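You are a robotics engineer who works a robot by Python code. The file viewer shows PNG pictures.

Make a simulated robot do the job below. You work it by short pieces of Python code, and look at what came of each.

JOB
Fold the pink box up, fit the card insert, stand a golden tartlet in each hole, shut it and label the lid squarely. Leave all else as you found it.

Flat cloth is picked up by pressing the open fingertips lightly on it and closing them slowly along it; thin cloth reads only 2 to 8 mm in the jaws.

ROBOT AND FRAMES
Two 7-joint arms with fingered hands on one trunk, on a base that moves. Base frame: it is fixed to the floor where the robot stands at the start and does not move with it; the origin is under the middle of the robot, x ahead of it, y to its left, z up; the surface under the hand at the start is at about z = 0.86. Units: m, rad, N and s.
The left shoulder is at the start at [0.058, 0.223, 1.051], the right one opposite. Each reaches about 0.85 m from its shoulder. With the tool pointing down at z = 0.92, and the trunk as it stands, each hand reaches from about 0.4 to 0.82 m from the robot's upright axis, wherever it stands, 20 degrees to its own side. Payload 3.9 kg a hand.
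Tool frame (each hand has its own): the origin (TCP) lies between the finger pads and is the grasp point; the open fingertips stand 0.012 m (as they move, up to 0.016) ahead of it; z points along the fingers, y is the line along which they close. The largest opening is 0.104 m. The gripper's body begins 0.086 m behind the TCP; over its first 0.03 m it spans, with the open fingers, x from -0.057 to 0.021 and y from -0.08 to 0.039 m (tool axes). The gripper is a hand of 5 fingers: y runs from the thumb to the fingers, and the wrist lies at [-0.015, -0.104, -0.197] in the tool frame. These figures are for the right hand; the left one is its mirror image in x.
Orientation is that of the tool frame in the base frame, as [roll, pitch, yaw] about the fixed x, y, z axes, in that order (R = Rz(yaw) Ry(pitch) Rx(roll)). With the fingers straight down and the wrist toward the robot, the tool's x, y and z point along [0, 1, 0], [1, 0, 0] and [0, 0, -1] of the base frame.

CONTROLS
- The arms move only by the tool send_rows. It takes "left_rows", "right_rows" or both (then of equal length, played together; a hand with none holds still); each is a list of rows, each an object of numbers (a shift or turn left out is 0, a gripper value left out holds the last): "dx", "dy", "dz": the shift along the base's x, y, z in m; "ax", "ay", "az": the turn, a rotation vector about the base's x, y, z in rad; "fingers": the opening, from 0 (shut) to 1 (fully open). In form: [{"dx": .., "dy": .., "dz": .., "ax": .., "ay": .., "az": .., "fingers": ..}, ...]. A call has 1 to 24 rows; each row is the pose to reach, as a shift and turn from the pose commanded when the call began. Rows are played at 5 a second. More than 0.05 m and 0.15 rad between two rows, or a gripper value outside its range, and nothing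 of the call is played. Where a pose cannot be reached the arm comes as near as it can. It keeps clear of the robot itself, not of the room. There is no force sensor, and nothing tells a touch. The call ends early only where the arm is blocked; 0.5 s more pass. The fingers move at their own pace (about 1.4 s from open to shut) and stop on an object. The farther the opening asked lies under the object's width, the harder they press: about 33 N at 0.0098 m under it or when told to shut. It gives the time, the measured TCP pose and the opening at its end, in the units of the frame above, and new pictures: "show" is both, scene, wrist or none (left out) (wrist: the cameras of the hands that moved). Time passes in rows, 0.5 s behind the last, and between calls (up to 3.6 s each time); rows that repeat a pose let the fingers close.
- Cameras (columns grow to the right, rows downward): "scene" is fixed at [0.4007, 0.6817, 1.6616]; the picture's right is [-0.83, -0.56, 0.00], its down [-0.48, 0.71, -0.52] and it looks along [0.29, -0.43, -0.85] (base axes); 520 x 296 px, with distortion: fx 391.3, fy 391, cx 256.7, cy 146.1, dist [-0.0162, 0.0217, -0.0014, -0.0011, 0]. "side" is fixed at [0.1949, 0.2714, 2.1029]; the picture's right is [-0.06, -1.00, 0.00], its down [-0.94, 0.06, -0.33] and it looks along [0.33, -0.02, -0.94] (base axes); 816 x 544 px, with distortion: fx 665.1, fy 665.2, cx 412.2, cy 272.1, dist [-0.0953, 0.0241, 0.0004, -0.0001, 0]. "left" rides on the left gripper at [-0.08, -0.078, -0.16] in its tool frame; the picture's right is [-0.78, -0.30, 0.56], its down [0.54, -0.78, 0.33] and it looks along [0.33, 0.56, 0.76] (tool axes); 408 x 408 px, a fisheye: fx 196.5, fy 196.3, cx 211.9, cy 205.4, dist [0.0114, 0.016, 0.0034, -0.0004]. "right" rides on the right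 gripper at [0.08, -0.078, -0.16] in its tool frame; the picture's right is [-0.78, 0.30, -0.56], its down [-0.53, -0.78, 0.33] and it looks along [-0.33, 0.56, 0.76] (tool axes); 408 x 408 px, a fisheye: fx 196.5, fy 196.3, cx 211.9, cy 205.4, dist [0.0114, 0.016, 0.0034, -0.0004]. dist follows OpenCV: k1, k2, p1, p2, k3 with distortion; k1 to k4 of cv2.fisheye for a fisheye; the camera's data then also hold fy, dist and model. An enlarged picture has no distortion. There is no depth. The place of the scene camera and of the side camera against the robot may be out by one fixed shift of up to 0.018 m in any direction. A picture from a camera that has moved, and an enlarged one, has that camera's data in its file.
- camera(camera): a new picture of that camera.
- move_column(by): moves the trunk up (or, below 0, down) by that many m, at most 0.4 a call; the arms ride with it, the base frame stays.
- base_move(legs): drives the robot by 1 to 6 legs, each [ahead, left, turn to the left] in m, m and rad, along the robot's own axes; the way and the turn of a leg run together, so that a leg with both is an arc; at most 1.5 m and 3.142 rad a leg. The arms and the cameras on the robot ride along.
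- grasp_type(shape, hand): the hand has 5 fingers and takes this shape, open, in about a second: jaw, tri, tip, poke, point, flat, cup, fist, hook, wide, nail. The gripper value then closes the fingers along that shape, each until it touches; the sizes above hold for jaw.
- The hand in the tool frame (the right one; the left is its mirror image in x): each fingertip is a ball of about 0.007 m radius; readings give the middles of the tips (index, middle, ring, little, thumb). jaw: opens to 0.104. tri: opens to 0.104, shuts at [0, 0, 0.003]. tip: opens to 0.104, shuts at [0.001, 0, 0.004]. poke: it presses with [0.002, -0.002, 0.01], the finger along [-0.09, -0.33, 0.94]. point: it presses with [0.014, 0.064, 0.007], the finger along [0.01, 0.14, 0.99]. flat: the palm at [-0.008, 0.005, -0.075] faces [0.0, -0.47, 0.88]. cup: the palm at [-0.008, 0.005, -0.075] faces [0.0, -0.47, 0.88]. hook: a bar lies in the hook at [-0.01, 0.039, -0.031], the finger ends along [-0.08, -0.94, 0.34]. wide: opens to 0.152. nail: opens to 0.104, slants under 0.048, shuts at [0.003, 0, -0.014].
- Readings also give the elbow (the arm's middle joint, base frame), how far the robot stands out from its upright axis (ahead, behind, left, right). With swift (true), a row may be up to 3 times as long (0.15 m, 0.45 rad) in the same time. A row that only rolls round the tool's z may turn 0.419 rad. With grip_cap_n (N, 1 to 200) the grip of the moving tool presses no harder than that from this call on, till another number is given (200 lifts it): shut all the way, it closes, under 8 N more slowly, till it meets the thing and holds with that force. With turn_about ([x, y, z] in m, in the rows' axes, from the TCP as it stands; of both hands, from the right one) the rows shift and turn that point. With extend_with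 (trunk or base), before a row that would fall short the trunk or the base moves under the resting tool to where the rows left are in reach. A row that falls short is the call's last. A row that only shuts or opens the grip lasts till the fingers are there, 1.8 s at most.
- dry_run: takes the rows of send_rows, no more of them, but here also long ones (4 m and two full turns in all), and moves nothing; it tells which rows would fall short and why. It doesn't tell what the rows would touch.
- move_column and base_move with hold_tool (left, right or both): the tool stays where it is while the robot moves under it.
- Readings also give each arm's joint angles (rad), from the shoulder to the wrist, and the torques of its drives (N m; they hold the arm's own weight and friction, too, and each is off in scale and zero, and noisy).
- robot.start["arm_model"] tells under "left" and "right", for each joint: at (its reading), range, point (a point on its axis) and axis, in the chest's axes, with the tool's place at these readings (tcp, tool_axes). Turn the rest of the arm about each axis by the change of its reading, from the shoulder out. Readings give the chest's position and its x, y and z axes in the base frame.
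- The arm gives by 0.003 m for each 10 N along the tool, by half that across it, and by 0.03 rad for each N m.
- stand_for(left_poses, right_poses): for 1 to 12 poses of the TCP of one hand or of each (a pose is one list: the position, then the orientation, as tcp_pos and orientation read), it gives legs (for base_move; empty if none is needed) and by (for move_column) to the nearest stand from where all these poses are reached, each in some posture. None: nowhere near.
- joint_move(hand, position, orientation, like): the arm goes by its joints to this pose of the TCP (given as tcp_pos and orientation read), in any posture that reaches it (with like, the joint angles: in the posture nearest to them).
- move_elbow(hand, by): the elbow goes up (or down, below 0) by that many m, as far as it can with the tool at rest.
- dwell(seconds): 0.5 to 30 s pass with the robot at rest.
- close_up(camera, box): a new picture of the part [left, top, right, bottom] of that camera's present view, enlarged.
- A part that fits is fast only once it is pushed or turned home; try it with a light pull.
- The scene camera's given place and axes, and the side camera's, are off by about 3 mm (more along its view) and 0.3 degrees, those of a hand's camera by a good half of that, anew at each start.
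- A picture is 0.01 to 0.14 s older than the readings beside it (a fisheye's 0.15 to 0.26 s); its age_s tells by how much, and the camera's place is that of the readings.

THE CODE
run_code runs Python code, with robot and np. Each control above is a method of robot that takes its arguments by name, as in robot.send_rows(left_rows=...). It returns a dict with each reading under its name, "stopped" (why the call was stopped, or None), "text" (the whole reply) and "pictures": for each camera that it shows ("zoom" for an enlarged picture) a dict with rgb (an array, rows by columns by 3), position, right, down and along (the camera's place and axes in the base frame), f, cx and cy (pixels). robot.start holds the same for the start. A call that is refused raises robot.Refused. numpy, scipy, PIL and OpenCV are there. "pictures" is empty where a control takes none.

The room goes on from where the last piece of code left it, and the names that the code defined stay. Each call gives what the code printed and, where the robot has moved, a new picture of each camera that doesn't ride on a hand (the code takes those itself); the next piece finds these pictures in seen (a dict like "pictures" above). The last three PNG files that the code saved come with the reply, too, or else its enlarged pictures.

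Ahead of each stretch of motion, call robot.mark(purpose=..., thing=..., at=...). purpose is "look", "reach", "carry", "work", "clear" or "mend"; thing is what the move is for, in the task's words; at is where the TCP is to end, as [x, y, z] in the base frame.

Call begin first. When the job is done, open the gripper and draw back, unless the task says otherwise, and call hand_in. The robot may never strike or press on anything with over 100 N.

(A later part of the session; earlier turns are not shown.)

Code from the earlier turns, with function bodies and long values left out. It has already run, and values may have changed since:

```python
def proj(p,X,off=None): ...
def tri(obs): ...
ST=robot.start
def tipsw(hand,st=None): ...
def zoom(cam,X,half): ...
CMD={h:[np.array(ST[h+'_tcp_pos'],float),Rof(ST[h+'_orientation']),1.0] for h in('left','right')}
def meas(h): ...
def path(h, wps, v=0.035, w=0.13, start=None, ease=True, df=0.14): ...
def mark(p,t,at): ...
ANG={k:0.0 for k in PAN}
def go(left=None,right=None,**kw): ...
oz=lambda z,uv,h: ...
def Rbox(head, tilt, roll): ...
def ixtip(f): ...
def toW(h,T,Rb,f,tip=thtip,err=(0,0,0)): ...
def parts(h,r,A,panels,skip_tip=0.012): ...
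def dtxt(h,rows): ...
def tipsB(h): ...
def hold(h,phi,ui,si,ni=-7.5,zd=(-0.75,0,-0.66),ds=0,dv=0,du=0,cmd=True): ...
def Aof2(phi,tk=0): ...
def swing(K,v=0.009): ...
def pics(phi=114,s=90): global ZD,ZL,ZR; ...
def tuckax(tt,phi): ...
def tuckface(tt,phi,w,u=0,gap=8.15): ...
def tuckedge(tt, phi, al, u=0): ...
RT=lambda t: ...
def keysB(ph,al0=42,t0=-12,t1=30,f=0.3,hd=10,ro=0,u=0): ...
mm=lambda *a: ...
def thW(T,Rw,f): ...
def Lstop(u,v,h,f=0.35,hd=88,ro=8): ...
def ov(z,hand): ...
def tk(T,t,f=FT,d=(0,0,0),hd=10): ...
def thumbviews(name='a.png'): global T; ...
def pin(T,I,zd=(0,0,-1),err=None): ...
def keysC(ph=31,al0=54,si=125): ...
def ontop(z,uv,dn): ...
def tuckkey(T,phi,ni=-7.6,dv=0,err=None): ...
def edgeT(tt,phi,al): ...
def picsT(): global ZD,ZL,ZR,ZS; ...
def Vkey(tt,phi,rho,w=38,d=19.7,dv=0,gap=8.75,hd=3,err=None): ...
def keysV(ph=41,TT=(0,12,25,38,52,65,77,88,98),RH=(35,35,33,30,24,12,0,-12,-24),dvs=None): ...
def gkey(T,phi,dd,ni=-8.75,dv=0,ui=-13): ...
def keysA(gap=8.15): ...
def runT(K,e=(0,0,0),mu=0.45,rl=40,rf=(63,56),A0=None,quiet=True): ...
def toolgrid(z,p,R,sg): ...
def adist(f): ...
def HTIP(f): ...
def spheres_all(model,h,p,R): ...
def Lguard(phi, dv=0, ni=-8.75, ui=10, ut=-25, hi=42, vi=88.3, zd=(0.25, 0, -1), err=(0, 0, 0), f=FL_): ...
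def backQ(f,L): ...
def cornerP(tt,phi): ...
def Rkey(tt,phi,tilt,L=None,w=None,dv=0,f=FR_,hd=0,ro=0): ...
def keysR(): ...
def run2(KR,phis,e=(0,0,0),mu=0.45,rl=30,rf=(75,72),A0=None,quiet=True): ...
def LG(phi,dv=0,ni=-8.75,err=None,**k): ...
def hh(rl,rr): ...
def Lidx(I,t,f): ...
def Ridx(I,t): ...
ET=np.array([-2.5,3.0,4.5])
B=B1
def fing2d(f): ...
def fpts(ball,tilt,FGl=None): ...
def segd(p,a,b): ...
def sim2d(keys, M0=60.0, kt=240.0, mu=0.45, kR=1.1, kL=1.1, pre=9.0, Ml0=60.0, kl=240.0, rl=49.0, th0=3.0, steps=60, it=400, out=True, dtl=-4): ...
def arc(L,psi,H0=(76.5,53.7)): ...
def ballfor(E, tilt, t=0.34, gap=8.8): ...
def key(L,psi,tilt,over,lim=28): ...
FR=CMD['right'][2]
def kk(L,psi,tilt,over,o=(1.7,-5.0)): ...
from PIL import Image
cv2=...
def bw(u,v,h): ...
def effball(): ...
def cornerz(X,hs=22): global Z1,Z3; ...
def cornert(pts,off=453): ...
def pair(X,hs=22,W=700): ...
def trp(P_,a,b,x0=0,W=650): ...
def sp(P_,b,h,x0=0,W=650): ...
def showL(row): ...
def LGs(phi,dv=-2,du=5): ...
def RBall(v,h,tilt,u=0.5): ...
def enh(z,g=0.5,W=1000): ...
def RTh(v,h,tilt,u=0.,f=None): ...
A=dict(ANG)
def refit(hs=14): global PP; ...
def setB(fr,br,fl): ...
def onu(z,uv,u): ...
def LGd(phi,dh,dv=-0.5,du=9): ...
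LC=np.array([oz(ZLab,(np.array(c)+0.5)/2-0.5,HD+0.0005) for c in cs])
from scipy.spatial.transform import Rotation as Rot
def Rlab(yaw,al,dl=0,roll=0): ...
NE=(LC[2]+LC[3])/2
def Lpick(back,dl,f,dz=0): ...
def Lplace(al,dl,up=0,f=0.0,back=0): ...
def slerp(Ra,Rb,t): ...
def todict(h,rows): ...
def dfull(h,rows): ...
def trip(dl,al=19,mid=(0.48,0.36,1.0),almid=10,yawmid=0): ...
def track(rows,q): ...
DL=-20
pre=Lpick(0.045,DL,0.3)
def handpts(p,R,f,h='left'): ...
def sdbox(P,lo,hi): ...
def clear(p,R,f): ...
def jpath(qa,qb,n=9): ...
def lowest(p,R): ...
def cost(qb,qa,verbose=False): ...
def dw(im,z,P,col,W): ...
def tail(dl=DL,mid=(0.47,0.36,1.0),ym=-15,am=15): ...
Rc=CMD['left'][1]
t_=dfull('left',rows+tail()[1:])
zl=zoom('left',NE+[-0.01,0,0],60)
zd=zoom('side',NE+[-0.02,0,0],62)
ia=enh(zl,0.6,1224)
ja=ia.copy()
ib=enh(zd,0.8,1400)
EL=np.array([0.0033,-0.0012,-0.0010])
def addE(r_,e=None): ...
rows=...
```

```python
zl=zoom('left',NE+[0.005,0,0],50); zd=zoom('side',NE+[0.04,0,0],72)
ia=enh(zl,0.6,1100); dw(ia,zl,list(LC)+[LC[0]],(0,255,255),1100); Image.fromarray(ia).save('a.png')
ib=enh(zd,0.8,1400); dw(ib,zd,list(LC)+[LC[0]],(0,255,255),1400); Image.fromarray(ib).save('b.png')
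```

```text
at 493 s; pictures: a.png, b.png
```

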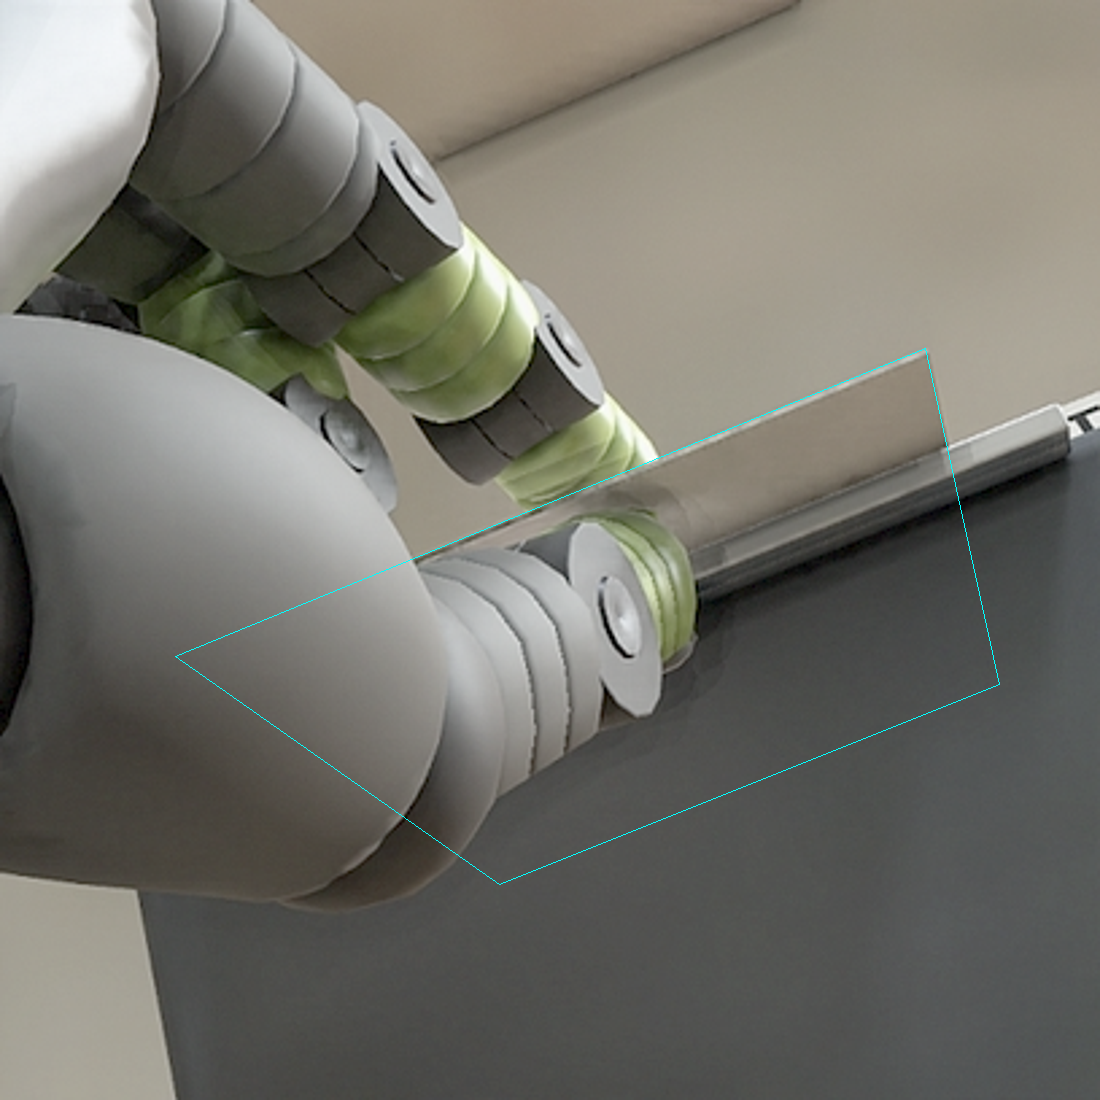

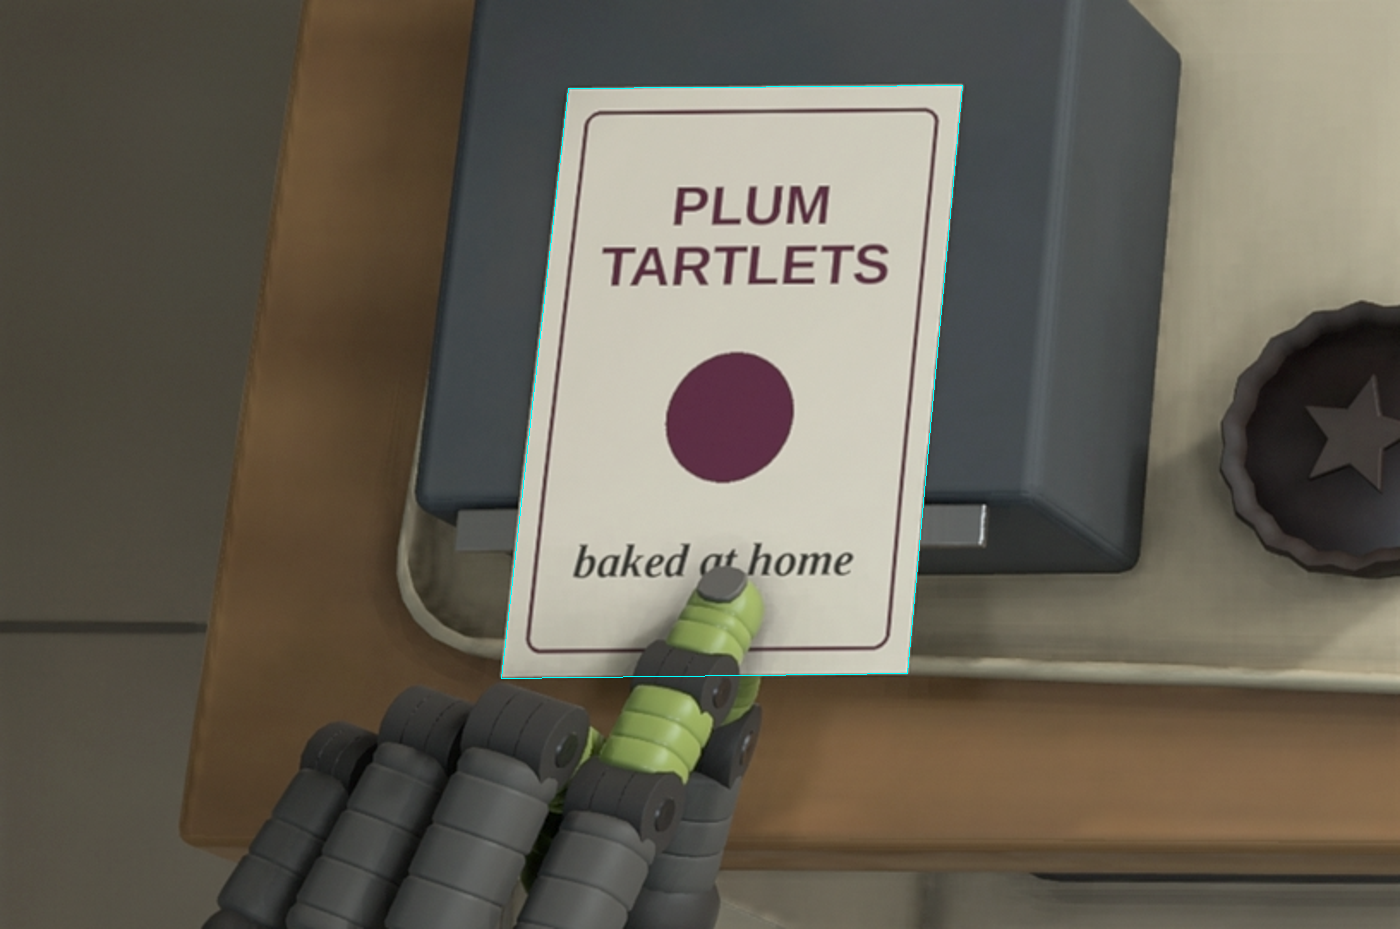

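```python
rows=[addE(Lpick(b,DL,0.0,dz)) for b,dz in ((0.003,0.001),(0.008,0.003),(0.014,0.007),(0.019,0.012),(0.022,0.017))]
mark('carry','label',rows[-1][0])
go(rows,None)
print(tipsw('left')[[0,4]], ST['left_fingertips'][0],ST['left_fingertips'][4])
```

```text
left tcp [0.3966 0.661  0.9557] err mm [-1.8  0.3  1.6] rot [-0.   0.3 -0. ] w 0.0002 elbow [0.0986, 0.4865, 0.7672] q [0.379, 0.429, 1.091, 1.454, 2.176, -1.326, -1.302]
right tcp [0.4481 0.0665 0.9356] err mm [-1.5 -0.1 -2.4] rot [-0.2  0.2 -0.1] w 0.0742 elbow [0.2988, -0.2494, 1.1771] q [2.204, 0.487, -1.906, 2.311, 0.757, -1.447, 1.897]
t 494.4 chest [-0.0114, 0.1109, 1.0553]
[[0.3998 0.6574 0.9586]
 [0.3983 0.6596 0.9501]] [-0.0021, 0.0029, 0.0043] [-0.0006, -0.0056, 0.0021]
at 494 s; pictures: scene, side
```

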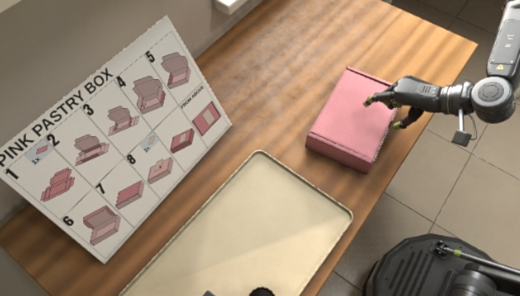

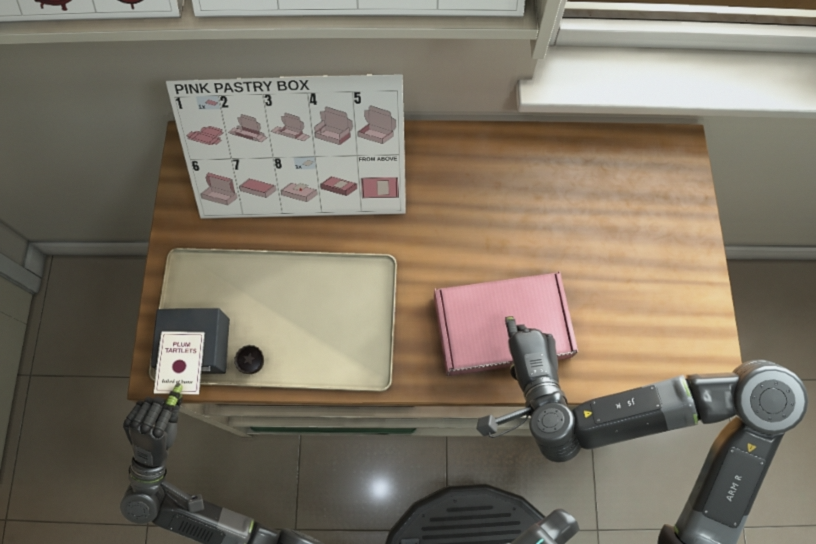

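```python
zl=zoom('left',NE+[0.0,0,0.012],55); zd=zoom('side',NE+[0.03,0,0.01],76)
ia=enh(zl,0.6,1100); dw(ia,zl,list(LC)+[LC[0]],(0,255,255),1100); Image.fromarray(ia).save('a.png')
ib=enh(zd,0.8,1400); dw(ib,zd,list(LC)+[LC[0]],(0,255,255),1400); Image.fromarray(ib).save('b.png')
```

```text
at 494 s; pictures: a.png, b.png
```

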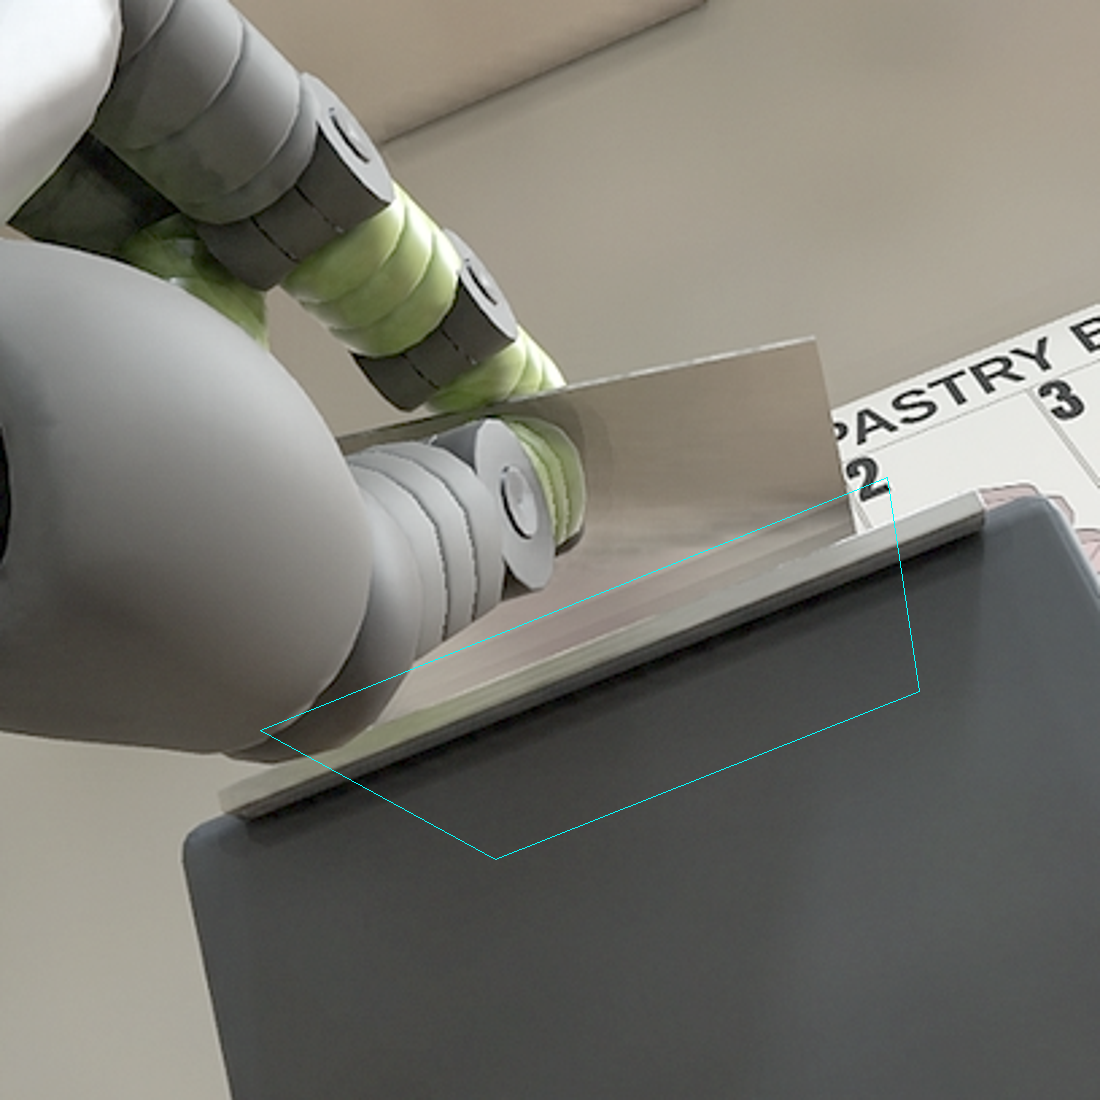

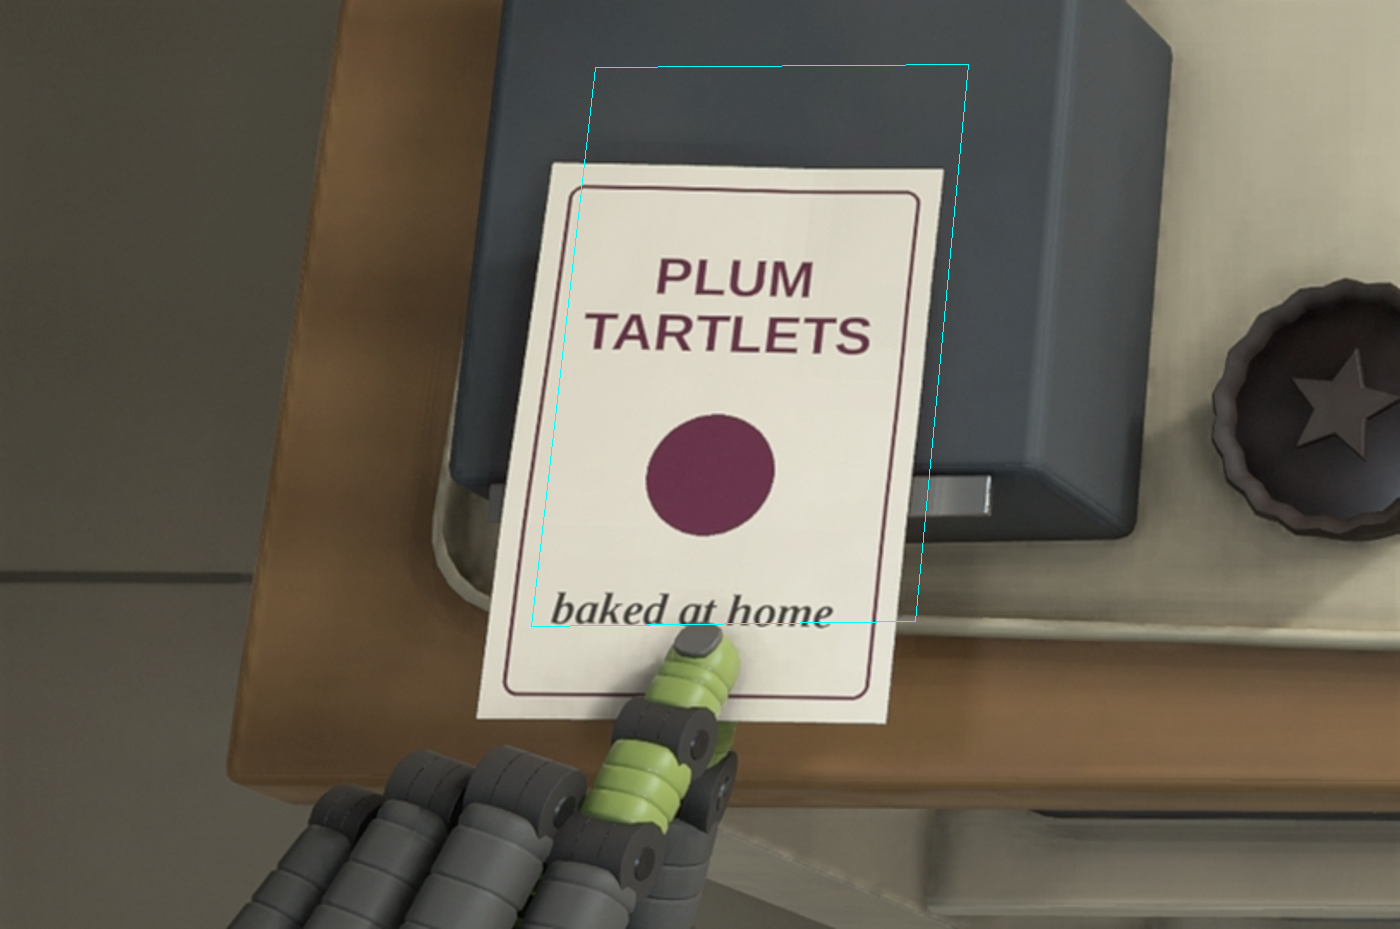

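```python
from scipy.optimize import least_squares
LW,LLn=0.0764,0.1144
LM=np.array([[LLn/2,LW/2,0],[LLn/2,-LW/2,0],[-LLn/2,-LW/2,0],[-LLn/2,LW/2,0]])  # FL, FR, NR, NL (x along, y left)
def fitlab(obs,x0):
    def res(x):
        R=Rot.from_euler('ZYX',x[3:]).as_matrix(); r=[]
        for z,i,uv in obs:
            P=x[:3]+R@LM[i]; d=np.linalg.norm(P-np.array(z['position']))
            r+=list((np.array(proj(z,P)).ravel()[:2]-uv)*d/z['f']*1000)
        return np.array(r)
    s_=least_squares(res,x0,x_scale=[.001]*3+[.01]*3); x=s_.x
    print('centre',np.round(x[:3],4),'yaw,pitch,roll',np.round(np.degrees(x[3:]),1),'res mm',np.round(s_.fun,1))
    return x[:3],Rot.from_euler('ZYX',x[3:]).as_matrix(),x
px=lambda z,W,uv:(np.array(uv)+0.5)*z['rgb'].shape[1]/W-0.5
obs=[(zd,i,px(zd,1400,c)) for i,c in enumerate([(553,163),(944,169),(886,723),(477,718)])]+[(zl,2,px(zl,1100,(814,338)))]
cL,RLb,xL=fitlab(obs,np.array([0.445,0.657,0.95,-0.04,0.15,0.15]))
print(np.round(cL+LM@RLb.T,4))
pm,Rm=meas('left'); IH=(Rm.T@(cL-pm),Rm.T@RLb); print(IH[0])
print(np.round(Rbox(75,-12,0),2))
```

```text
centre [0.4464 0.6608 0.947 ] yaw,pitch,roll [-1.6  5.4  7.8] res mm [ 0.2 -0.1 -0.1  0.1 -0.7 -0.3 -0.3  0.3  1.  -0.1]
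[[0.5049 0.697  0.9468]
 [0.5018 0.6213 0.9365]
 [0.3879 0.6245 0.9473]
 [0.391  0.7002 0.9576]]
[ 0.0189 -0.0084  0.0461]
[[-0.26 -0.94  0.2 ]
 [-0.97  0.25 -0.05]
 [ 0.   -0.21 -0.98]]
at 494 s; pictures: none, as the robot has not moved
```

```python
def Lfor(IH_,al,up,u=20.2,v=57.2,f=0.0,roll=0,e=None):
    Rw=Rot.from_euler('ZYX',[B.th,np.radians(al),np.radians(roll)]).as_matrix()
    c=bw(u,v,55.2+up)-Rw[:,0]*LLn/2
    R=Rw@IH_[1].T
    return [c-R@IH_[0]+(np.array([0.0015,-0.0005,-0.0012]) if e is None else e),R,f]
Pp=np.array([-0.0013,-0.0013,0.003]); dRl=IH[1]@Rot.from_euler('ZYX',[0,np.radians(5),np.radians(1.5)]).as_matrix()@IH[1].T
IHg=(Pp+dRl@(IH[0]-Pp),dRl@IH[1])
hv=Lfor(IHg,24,28); pl=Lfor(IHg,24,0)
p0,R0,_=CMD['left']
rl=path('left',[[p0+[-0.004,-0.012,0.04],R0,0.0,0.02],[np.array([0.42,0.53,1.025]),slerp(R0,hv[1],0.25),0.0],[np.array([0.455,0.30,1.02]),slerp(R0,hv[1],0.7),0.0],[hv[0]+[0,0.035,0.012],hv[1],0.0,0.025],hv],v=0.042)
def RT(u,v,h,hd=75,tilt=-12): return toW('right',np.array([u,v,h]),Rbox(hd,tilt,0),FR,tip=ixtip,err=ET)
pr,Rr,_=CMD['right']; wait=RT(78,48,92)
rr=path('right',[[pr+[-0.004,-0.005,0.03],Rr,FR,0.015],[(pr+wait[0])/2+[0,-0.01,0.04],slerp(Rr,wait[1],0.55),FR],wait],v=0.02,w=0.12)
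print(len(rl),len(rr))
n=max(len(rl),len(rr)); rr=rr+[rr[-1]]*(n-len(rr)); rl=rl+[rl[-1]]*(n-len(rl))
t1=dfull('left',rl+[pl]); t2=dtxt('right',rr+[RT(20,48,60),RT(20,-45,60)]); print(t1[:200],t2)
print(min(hh(a,b)[0] for a,b in zip(rl,rr)),hh(pl,RT(20,48,62)))
print([min(v[0] for v in clear(*r_).values()) for r_ in rl],clear(*pl))
print([round(1000*min((r_[0]+r_[1]@(IHg[0]+IHg[1]@c))[2] for c in LM)) for r_ in rl])
A=dict(ANG);A.update(lid=90,tuck=90,Bk=91.3,F=89.5)
print([min(v[0] for v in parts('right',r_,A,['lid','F']).values()) for r_ in rr])
```

```text
23 15
Traceback (most recent call last):
  File "code284", line 17, in <module>
    t1=dfull('left',rl+[pl]); t2=dtxt('right',rr+[RT(20,48,60),RT(20,-45,60)]); print(t1[:200],t2)
                                 ~~~~^^^^^^^^^^^^^^^^^^^^^^^^^^^^^^^^^^^^^^^^^
  File "code158", line 8, in dtxt
    t=robot.dry_run(**{h+'_rows':rel(h,rows)})['text']; return t.split('\n')[0][:200]
      ~~~~~~~~~~~~~^^^^^^^^^^^^^^^^^^^^^^^^^^^
Refused: the rows must be a list of 1 to 24 entries
at 494 s; pictures: scene, side
```

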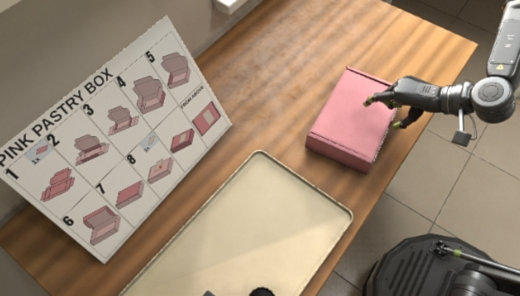

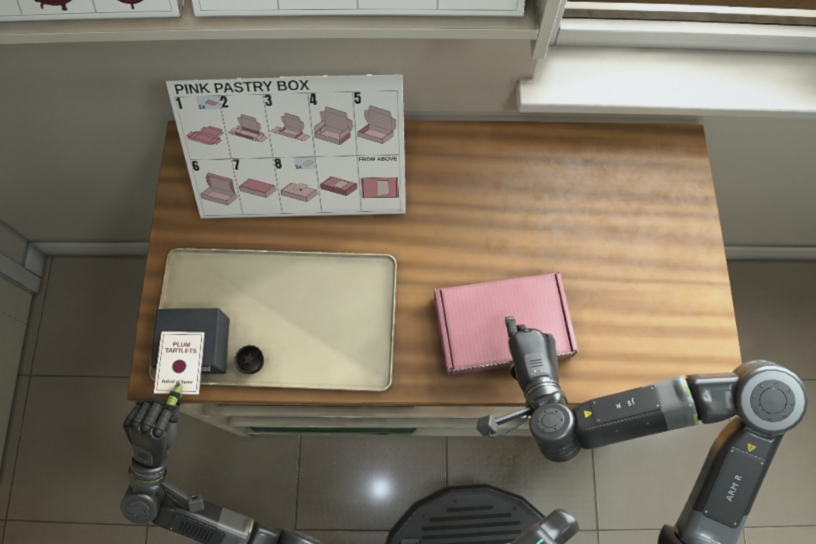

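```python
t2=dtxt('right',rr[:15]+[RT(20,48,60),RT(20,-45,60)]); print(t1[:200],t2)
print(min(hh(a,b)[0] for a,b in zip(rl,rr)),hh(pl,RT(20,48,62)))
print([min(v[0] for v in clear(*r_).values()) for r_ in rl],clear(*pl))
print([round(1000*min((r_[0]+r_[1]@(IHg[0]+IHg[1]@c))[2] for c in LM)) for r_ in rl])
A=dict(ANG);A.update(lid=90,tuck=90,Bk=91.3,F=89.5)
print([min(v[0] for v in parts('right',r_,A,['lid','F']).values()) for r_ in rr])
T=track(rl,np.array(ST['left_joint angles']))
for t in T[::3]+[T[-1]]: print(np.round(t[0],2),round(t[1]*1000,1),np.round(t[3],2))
```

```text
every row is in reach
left fingertips at the last pose, as now bent (base frame): [[0.467, 0.043, 0.965], [0.408, 0.069, 0.968], [0.405, 0.085, 0.963], [0.402, 0.098, 0.96], [0.464, 0.044, 0.956]] every row is in reach
78 (68, 'ind', 'ind')
[32, 44, 52, 57, 62, 80, 95, 93, 91, 90, 87, 85, 82, 80, 76, 65, 58, 56, 54, 52, 49, 43, 36] {'table': (36, 'wrist'), 'tray': (155, 'palm'), 'disp': (472, 'palm'), 'box': (9, 'thumb'), 'sheet': (314, 'index')}
[936, 954, 968, 980, 989, 992, 990, 988, 986, 984, 981, 978, 977, 975, 973, 972, 969, 967, 964, 961, 957, 949, 942]
[14.5, 26.7, 34.0, 40.2, 45.9, 52.0, 59.0, 65.0, 68.0, 68.6, 63.6, 56.9, 48.8, 39.5, 34.5, 34.5, 34.5, 34.5, 34.5, 34.5, 34.5, 34.5, 34.5]
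[ 0.5   0.39  1.18  1.45  2.03 -1.43 -1.23] 0.0 [0.13 0.47 0.77]
[ 0.47  0.33  1.11  1.72  1.97 -1.25 -1.06] 0.0 [0.13 0.45 0.76]
[ 0.26  0.2   0.79  2.14  1.81 -0.8  -0.93] 0.0 [0.07 0.41 0.73]
[ 0.07  0.38  0.26  2.38  0.92 -0.19 -0.19] 0.0 [0.02 0.46 0.75]
[ 0.17  0.19 -0.1   2.44 -0.1  -0.34  0.5 ] 0.0 [0.05 0.39 0.73]
[ 0.32  0.28 -0.48  2.4  -0.81 -0.58  1.1 ] 0.0 [0.09 0.41 0.74]
[ 0.47  0.24 -0.75  2.31 -1.03 -0.8   1.22] 0.0 [0.14 0.4  0.75]
[ 0.58  0.08 -0.97  2.12 -1.21 -0.97  1.31] 0.0 [0.17 0.34 0.75]
[ 0.6   0.05 -1.02  2.07 -1.26 -0.99  1.35] 0.0 [0.17 0.33 0.76]
at 494 s; pictures: scene, side
```

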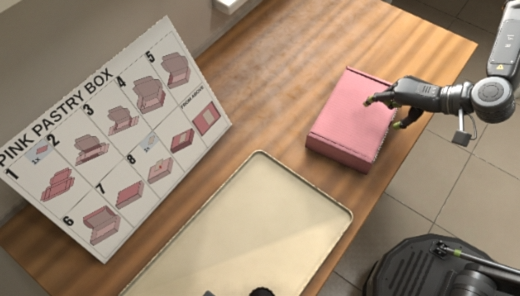

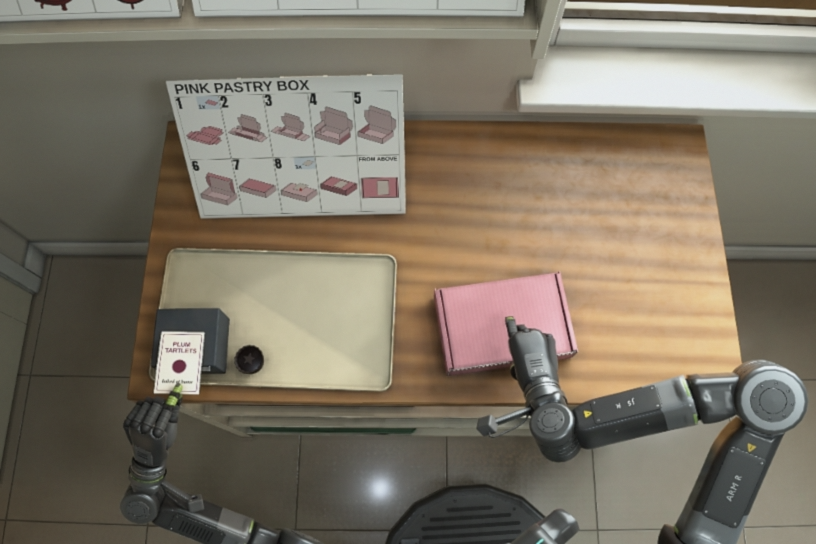

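```python
mark('carry','label',rl[-1][0])
go(rl,rr)
print(ST['left_fingertips'][0],ST['left_fingertips'][4])
```

```text
left tcp [0.4633 0.0452 0.9889] err mm [-1.8 -0.4 -0.3] rot [ 0.2 -0.   0.2] w 0.0002 elbow [0.164, 0.3237, 0.7519] q [0.564, 0.026, -0.997, 2.075, 1.868, 0.96, -1.824]
right tcp [ 0.5496 -0.0434  0.9662] err mm [-1.6 -1.4 -2.3] rot [-0.   0.  -0.3] w 0.0749 elbow [0.303, -0.2672, 1.1393] q [2.065, 0.562, -1.7, 1.216, 2.103, -1.382, -0.745]
t 500.8 chest [-0.0104, 0.1076, 1.0547]
[-0.0021, 0.0029, 0.0043] [-0.0006, -0.0056, 0.0021]
at 501 s; pictures: scene, side
```

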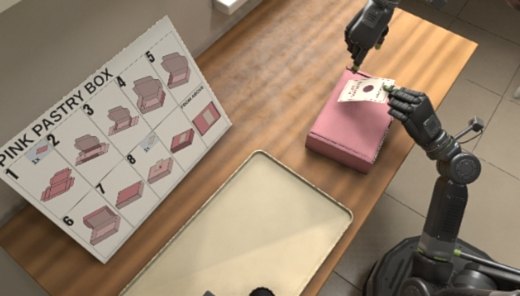

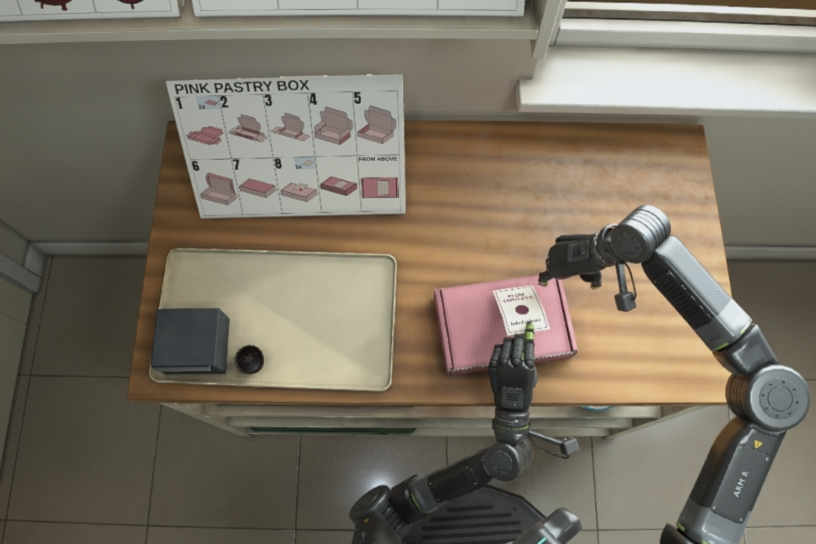

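```python
X=bw(20,0,95)
zd=zoom('side',X,85); zs=zoom('scene',X,62); zr=zoom('right',bw(20,20,85),80)
Image.fromarray(enh(zd,0.9,1632)).save('a.png'); Image.fromarray(enh(zs,1.0,1560)).save('b.png'); Image.fromarray(enh(zr,0.7,1020)).save('c.png')
```

```text
at 501 s; pictures: a.png, b.png, c.png
```

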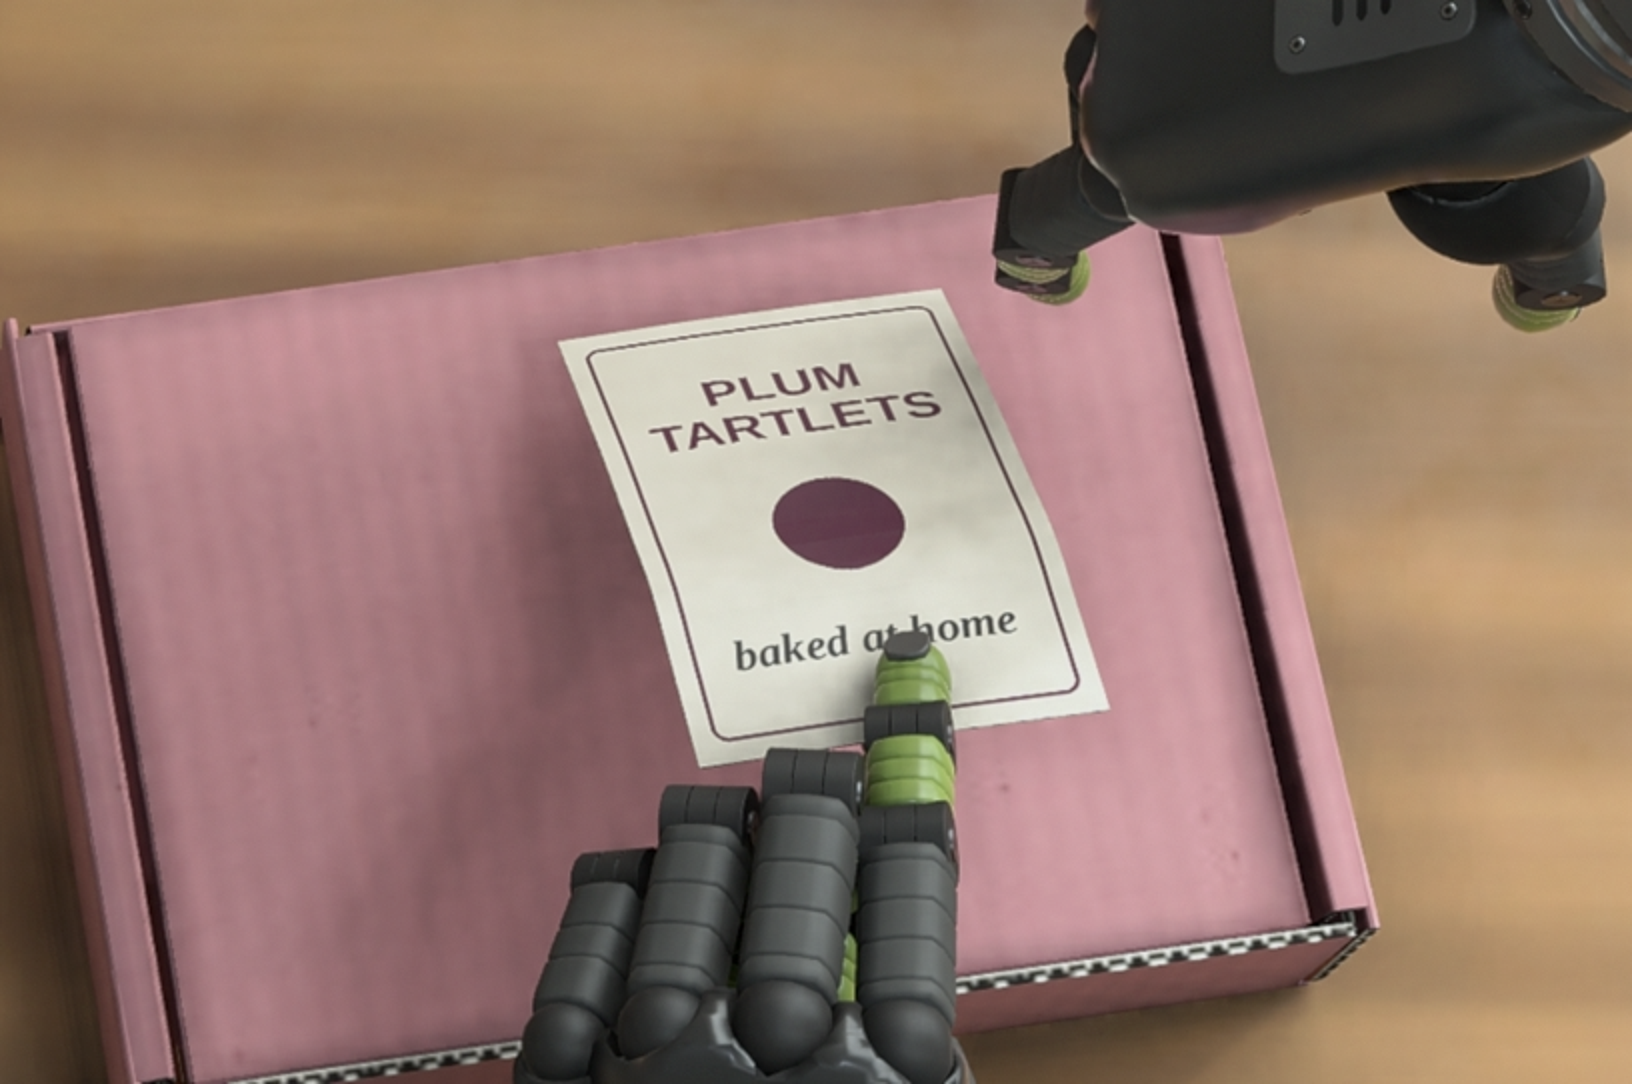

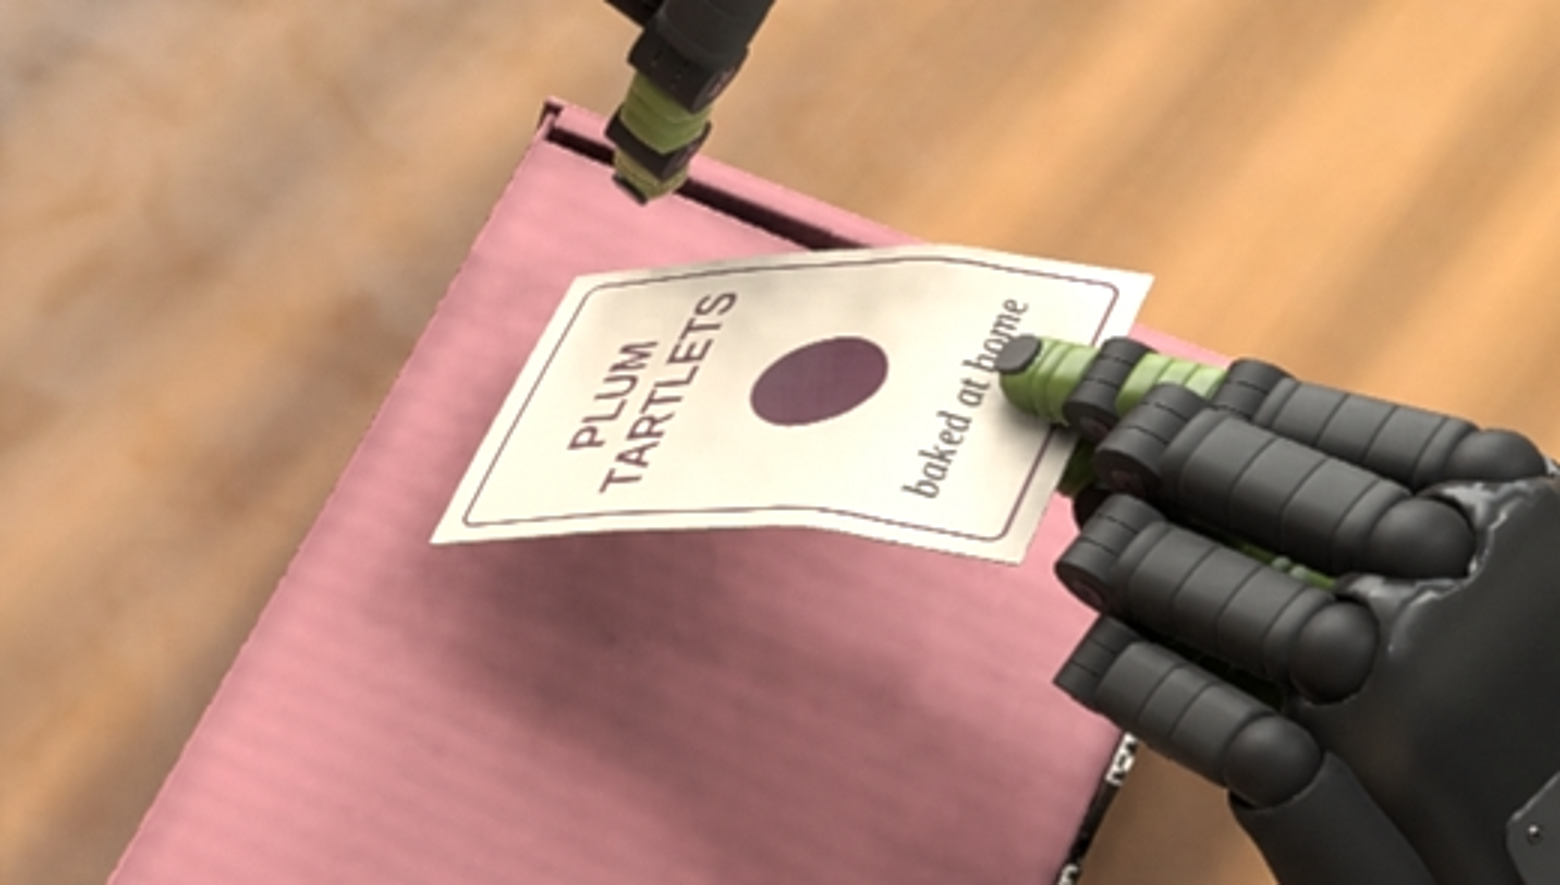

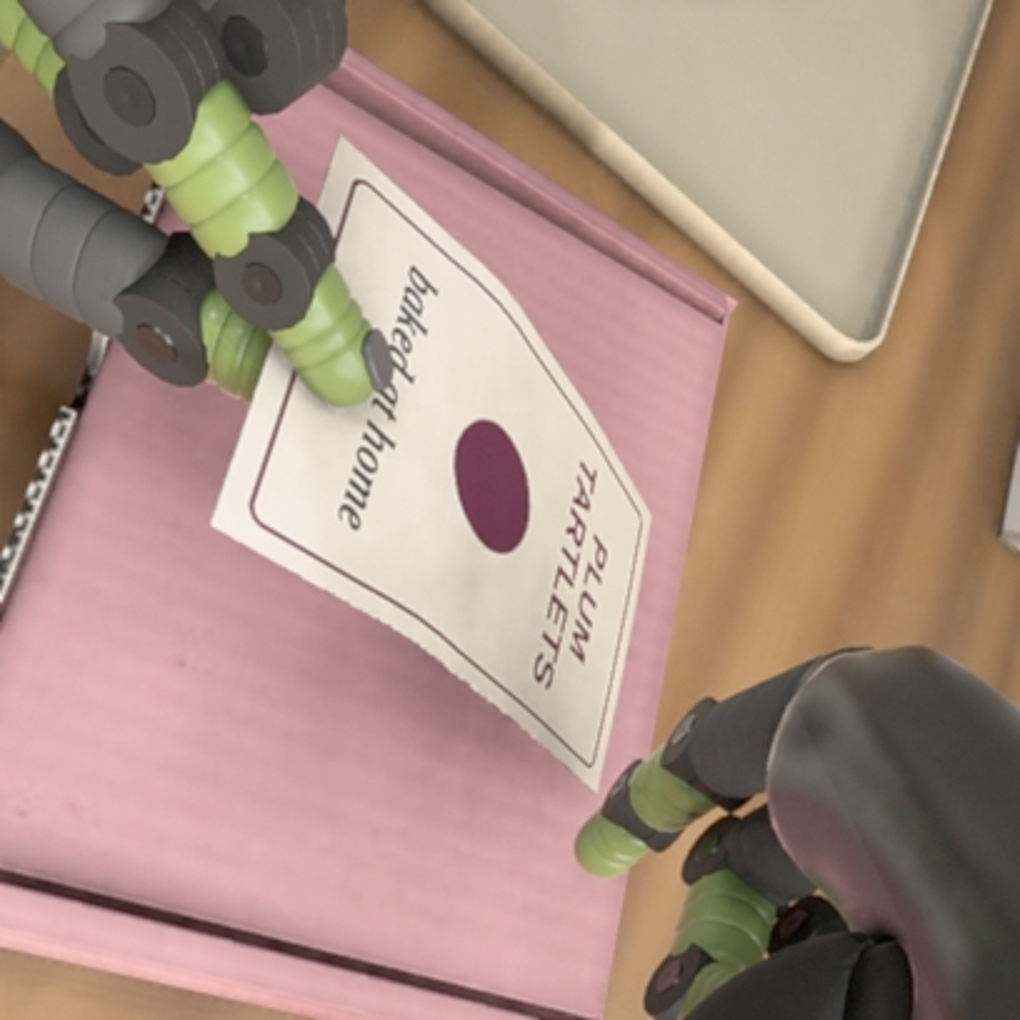

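```python
def tri2(a,b,Wd=1632,Ws=1560):
    X,e_=tri([(zd,px(zd,Wd,a)),(zs,px(zs,Ws,b))]); return B.l(X)*1000,e_[0]*1000
Qs={}
for n,a,b in [('FL',(557,342),(430,543)),('FR',(941,289),(576,277)),('NR',(1110,709),(1154,276)),('NL',(699,767),(1021,564))]:
    Qs[n],e_=tri2(a,b); print(n,np.round(Qs[n],1),round(e_,2))
for a,b in (('FL','FR'),('NL','NR')):
    d=Qs[b]-Qs[a]; print(a,b,'len',np.linalg.norm(d).round(1),'yaw',np.degrees(np.arctan2(d[1],d[0])).round(2),'roll',np.degrees(np.arcsin(-d[2]/np.linalg.norm(d))).round(1))
# edge profiles from the scene camera on the planes u=const
def onplane(z,uv,P0,n):
    c=B.l(np.array(z['position']))*1000; p=B.l(oz(z,uv,0.9))*1000; return c+(p-c)*((P0-c)@n)/((p-c)@n)
nn=(Qs['NR']-Qs['NL']); nn/=np.linalg.norm(nn)
for uv in [(430,543),(520,537),(610,532),(700,528),(770,526),(820,529),(900,544),(1021,564)]: print(np.round(onplane(zs,px(zs,1560,uv),Qs['NL'],nn),1))
print(tipsB('left'),tipsB('right'))
for a,h in [((1379,927),53.6),((8,319),53.6)]: print(np.round(B.l(oz(zd,px(zd,1632,a),0.86+h/1000))*1000,1))
```

```text
FL [-17.4  52.1  76.7] 0.01
FR [59.  52.8 74.5] 0.01
NR [ 60.5 -46.4 128.3] 0.0
NL [-15.8 -46.9 130.4] 0.07
FL FR len 76.3 yaw 0.51 roll 1.6
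NL NR len 76.3 yaw 0.41 roll 1.6
[-18.   52.   77.5]
[-17.6  36.4  88.4]
[-17.2  21.2  98.8]
[-16.8   6.3 108.7]
[-16.5  -5.  115.9]
[-16.3 -13.3 120. ]
[-16.1 -26.9 123.9]
[-15.8 -47.  130.4]
[[ 24.5561 -35.8753 131.42  ]
 [ 23.7794 -39.4635 123.3045]] [[ 75.9035  49.2722  93.9091]
 [160.098   26.8195 112.0353]]
[120.9 -79.   53.6]
[-120.    79.1   53.6]
at 501 s; pictures: none, as the robot has not moved
```

```python
pm,Rm=meas('left'); pc,Rc,_=CMD['left']
tl=tipsB('left'); mid=(Qs['NL']+Qs['NR'])/2; g0=np.radians(16.3)
Pn=mid+11*np.array([0,np.cos(g0),-np.sin(g0)]); print(Pn,tl.mean(0))
Pw=bw(*Pn); Pt=Rm.T@(Pw-pm); eC=pc-pm; dRc=Rc@Rm.T
eu=bw(1,0,0)-bw(0,0,0); eu/=np.linalg.norm(eu); ev=bw(0,1,0)-bw(0,0,0); ev/=np.linalg.norm(ev); ezz=np.array([0,0,1.])
Rfix=Rot.from_rotvec(ezz*np.radians(-0.45)).as_matrix()@Rot.from_rotvec(ev*np.radians(-1.6)).as_matrix()
dn=(Qs['NR']-Qs['NL']); print('check edge',B.l(Rfix@(bw(*Qs['NR'])-bw(*Qs['NL']))+B.c)*1000)
def Llay(v,h,gam,f=0.0,u=20.2):
    R=Rot.from_rotvec(-eu*np.radians(gam-16.3)).as_matrix()@Rfix@Rm
    return [bw(u,v,h)-R@Pt+eC,dRc@R,f]
def chain(be,ga,dv=0): return (57.2-76.2*np.cos(np.radians(be))-27.2*np.cos(np.radians(ga))+dv,55.3+76.2*np.sin(np.radians(be))+27.2*np.sin(np.radians(ga)),ga)
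print('now would be',chain(34,16.3),Pn-(Qs['FL']+Qs['FR'])/2+[0,57.2,55.3])
c0=chain(34,16.3)
rl=[Llay(c0[0]-2.5,c0[1]+14,16.3),Llay(c0[0]-0.5,c0[1]+6,16.3),Llay(*c0)]+[Llay(*chain(b,g)) for b,g in ((30,18.5),(25,21.5),(20,24.5),(15.5,27),(13,28.5))]
rl+=[rl[-1]]*3+[Llay(*chain(13,28.5,0.5)),Llay(*chain(13,28.5,1.0)),Llay(*chain(13,28.5,1.2))]
rr=[RT(78,48,92)]*3+[RT(76,48,91),RT(72,47,90),RT(64,47,88),RT(52,46,85),RT(38,46,80),RT(27,46,75),RT(22,46,70),RT(21.5,46,66),RT(21.5,46,62),RT(21.5,46,59),RT(21.5,46,56.5)]
print(len(rl),len(rr),dtxt('left',rl),dtxt('right',rr),min(hh(a,b)[0] for a,b in zip(rl,rr)))
print(clear(*rl[-1]),clear(*Llay(*chain(13,28.5,1.2),f=0.12)),clear(*Llay(-55,85,28.5,f=0.12)))
print(np.round(B.l(rl[-1][0]+rl[-1][1][:,2]*0.1)*1000-B.l(rl[-1][0])*1000))
```

```text
[ 22.3271 -36.1156 126.2964] [ 24.1677 -37.6694 127.3623]
check edge [76.29   -0.0487  0.0169]
now would be (np.float64(-32.07936697041926), np.float64(105.54463372711635), 16.3) [  1.531  -31.3418 105.9928]
14 14 every row is in reach every row is in reach 68
{'table': (55, 'wrist'), 'tray': (157, 'palm'), 'disp': (469, 'palm'), 'box': (5, 'thumb'), 'sheet': (315, 'index')} {'table': (55, 'wrist'), 'tray': (157, 'palm'), 'disp': (469, 'palm'), 'box': (3, 'thumb'), 'sheet': (312, 'index')} {'table': (59, 'thumb'), 'tray': (160, 'palm'), 'disp': (471, 'palm'), 'box': (4, 'thumb'), 'sheet': (326, 'index')}
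[ 35.  87. -35.]
at 501 s; pictures: scene, side
```

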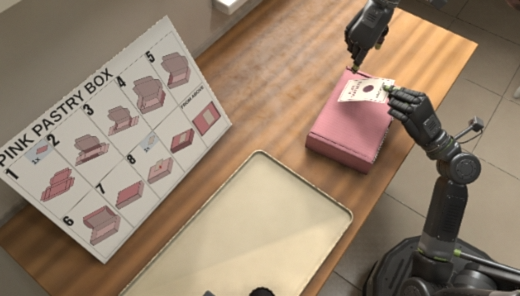

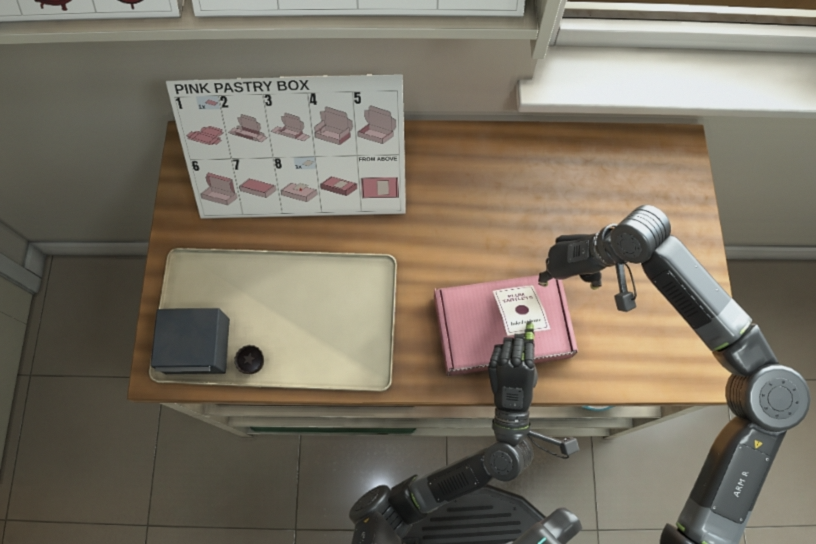

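```python
mark('carry','label',rl[8][0])
go(rl[:9],rr[:9])
```

```text
left tcp [0.4587 0.0478 0.9493] err mm [-2.   0.4  0.2] rot [0.1 0.2 0.1] w 0.0002 elbow [0.1414, 0.3096, 0.7377] q [0.496, -0.016, -0.974, 2.129, 2.04, 1.054, -1.943]
right tcp [0.543  0.0097 0.9501] err mm [-1.8  1.  -1.4] rot [-0.1  0.1 -0.3] w 0.0749 elbow [0.3179, -0.2488, 1.1399] q [2.063, 0.482, -1.723, 1.258, 2.096, -1.304, -0.649]
t 502.9 chest [-0.0083, 0.109, 1.0508]
at 503 s; pictures: scene, side
```

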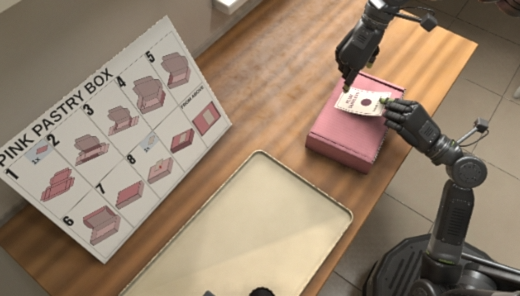

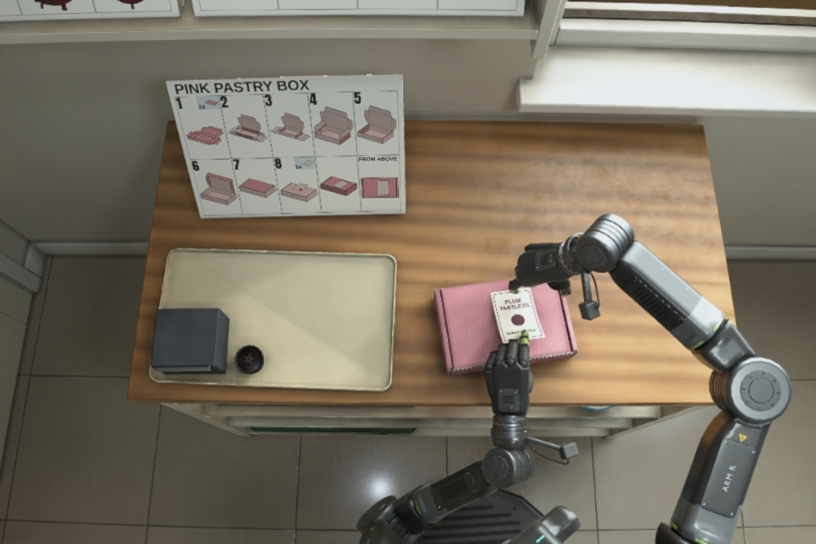

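```python
X=bw(20,0,65)
zd=zoom('side',X,85); zs=zoom('scene',X,62); zr=zoom('right',bw(20,10,65),90)
Image.fromarray(enh(zd,0.9,1632)).save('a.png'); Image.fromarray(enh(zs,1.0,1560)).save('b.png'); Image.fromarray(enh(zr,0.7,1020)).save('c.png')
```

```text
at 503 s; pictures: a.png, b.png, c.png
```

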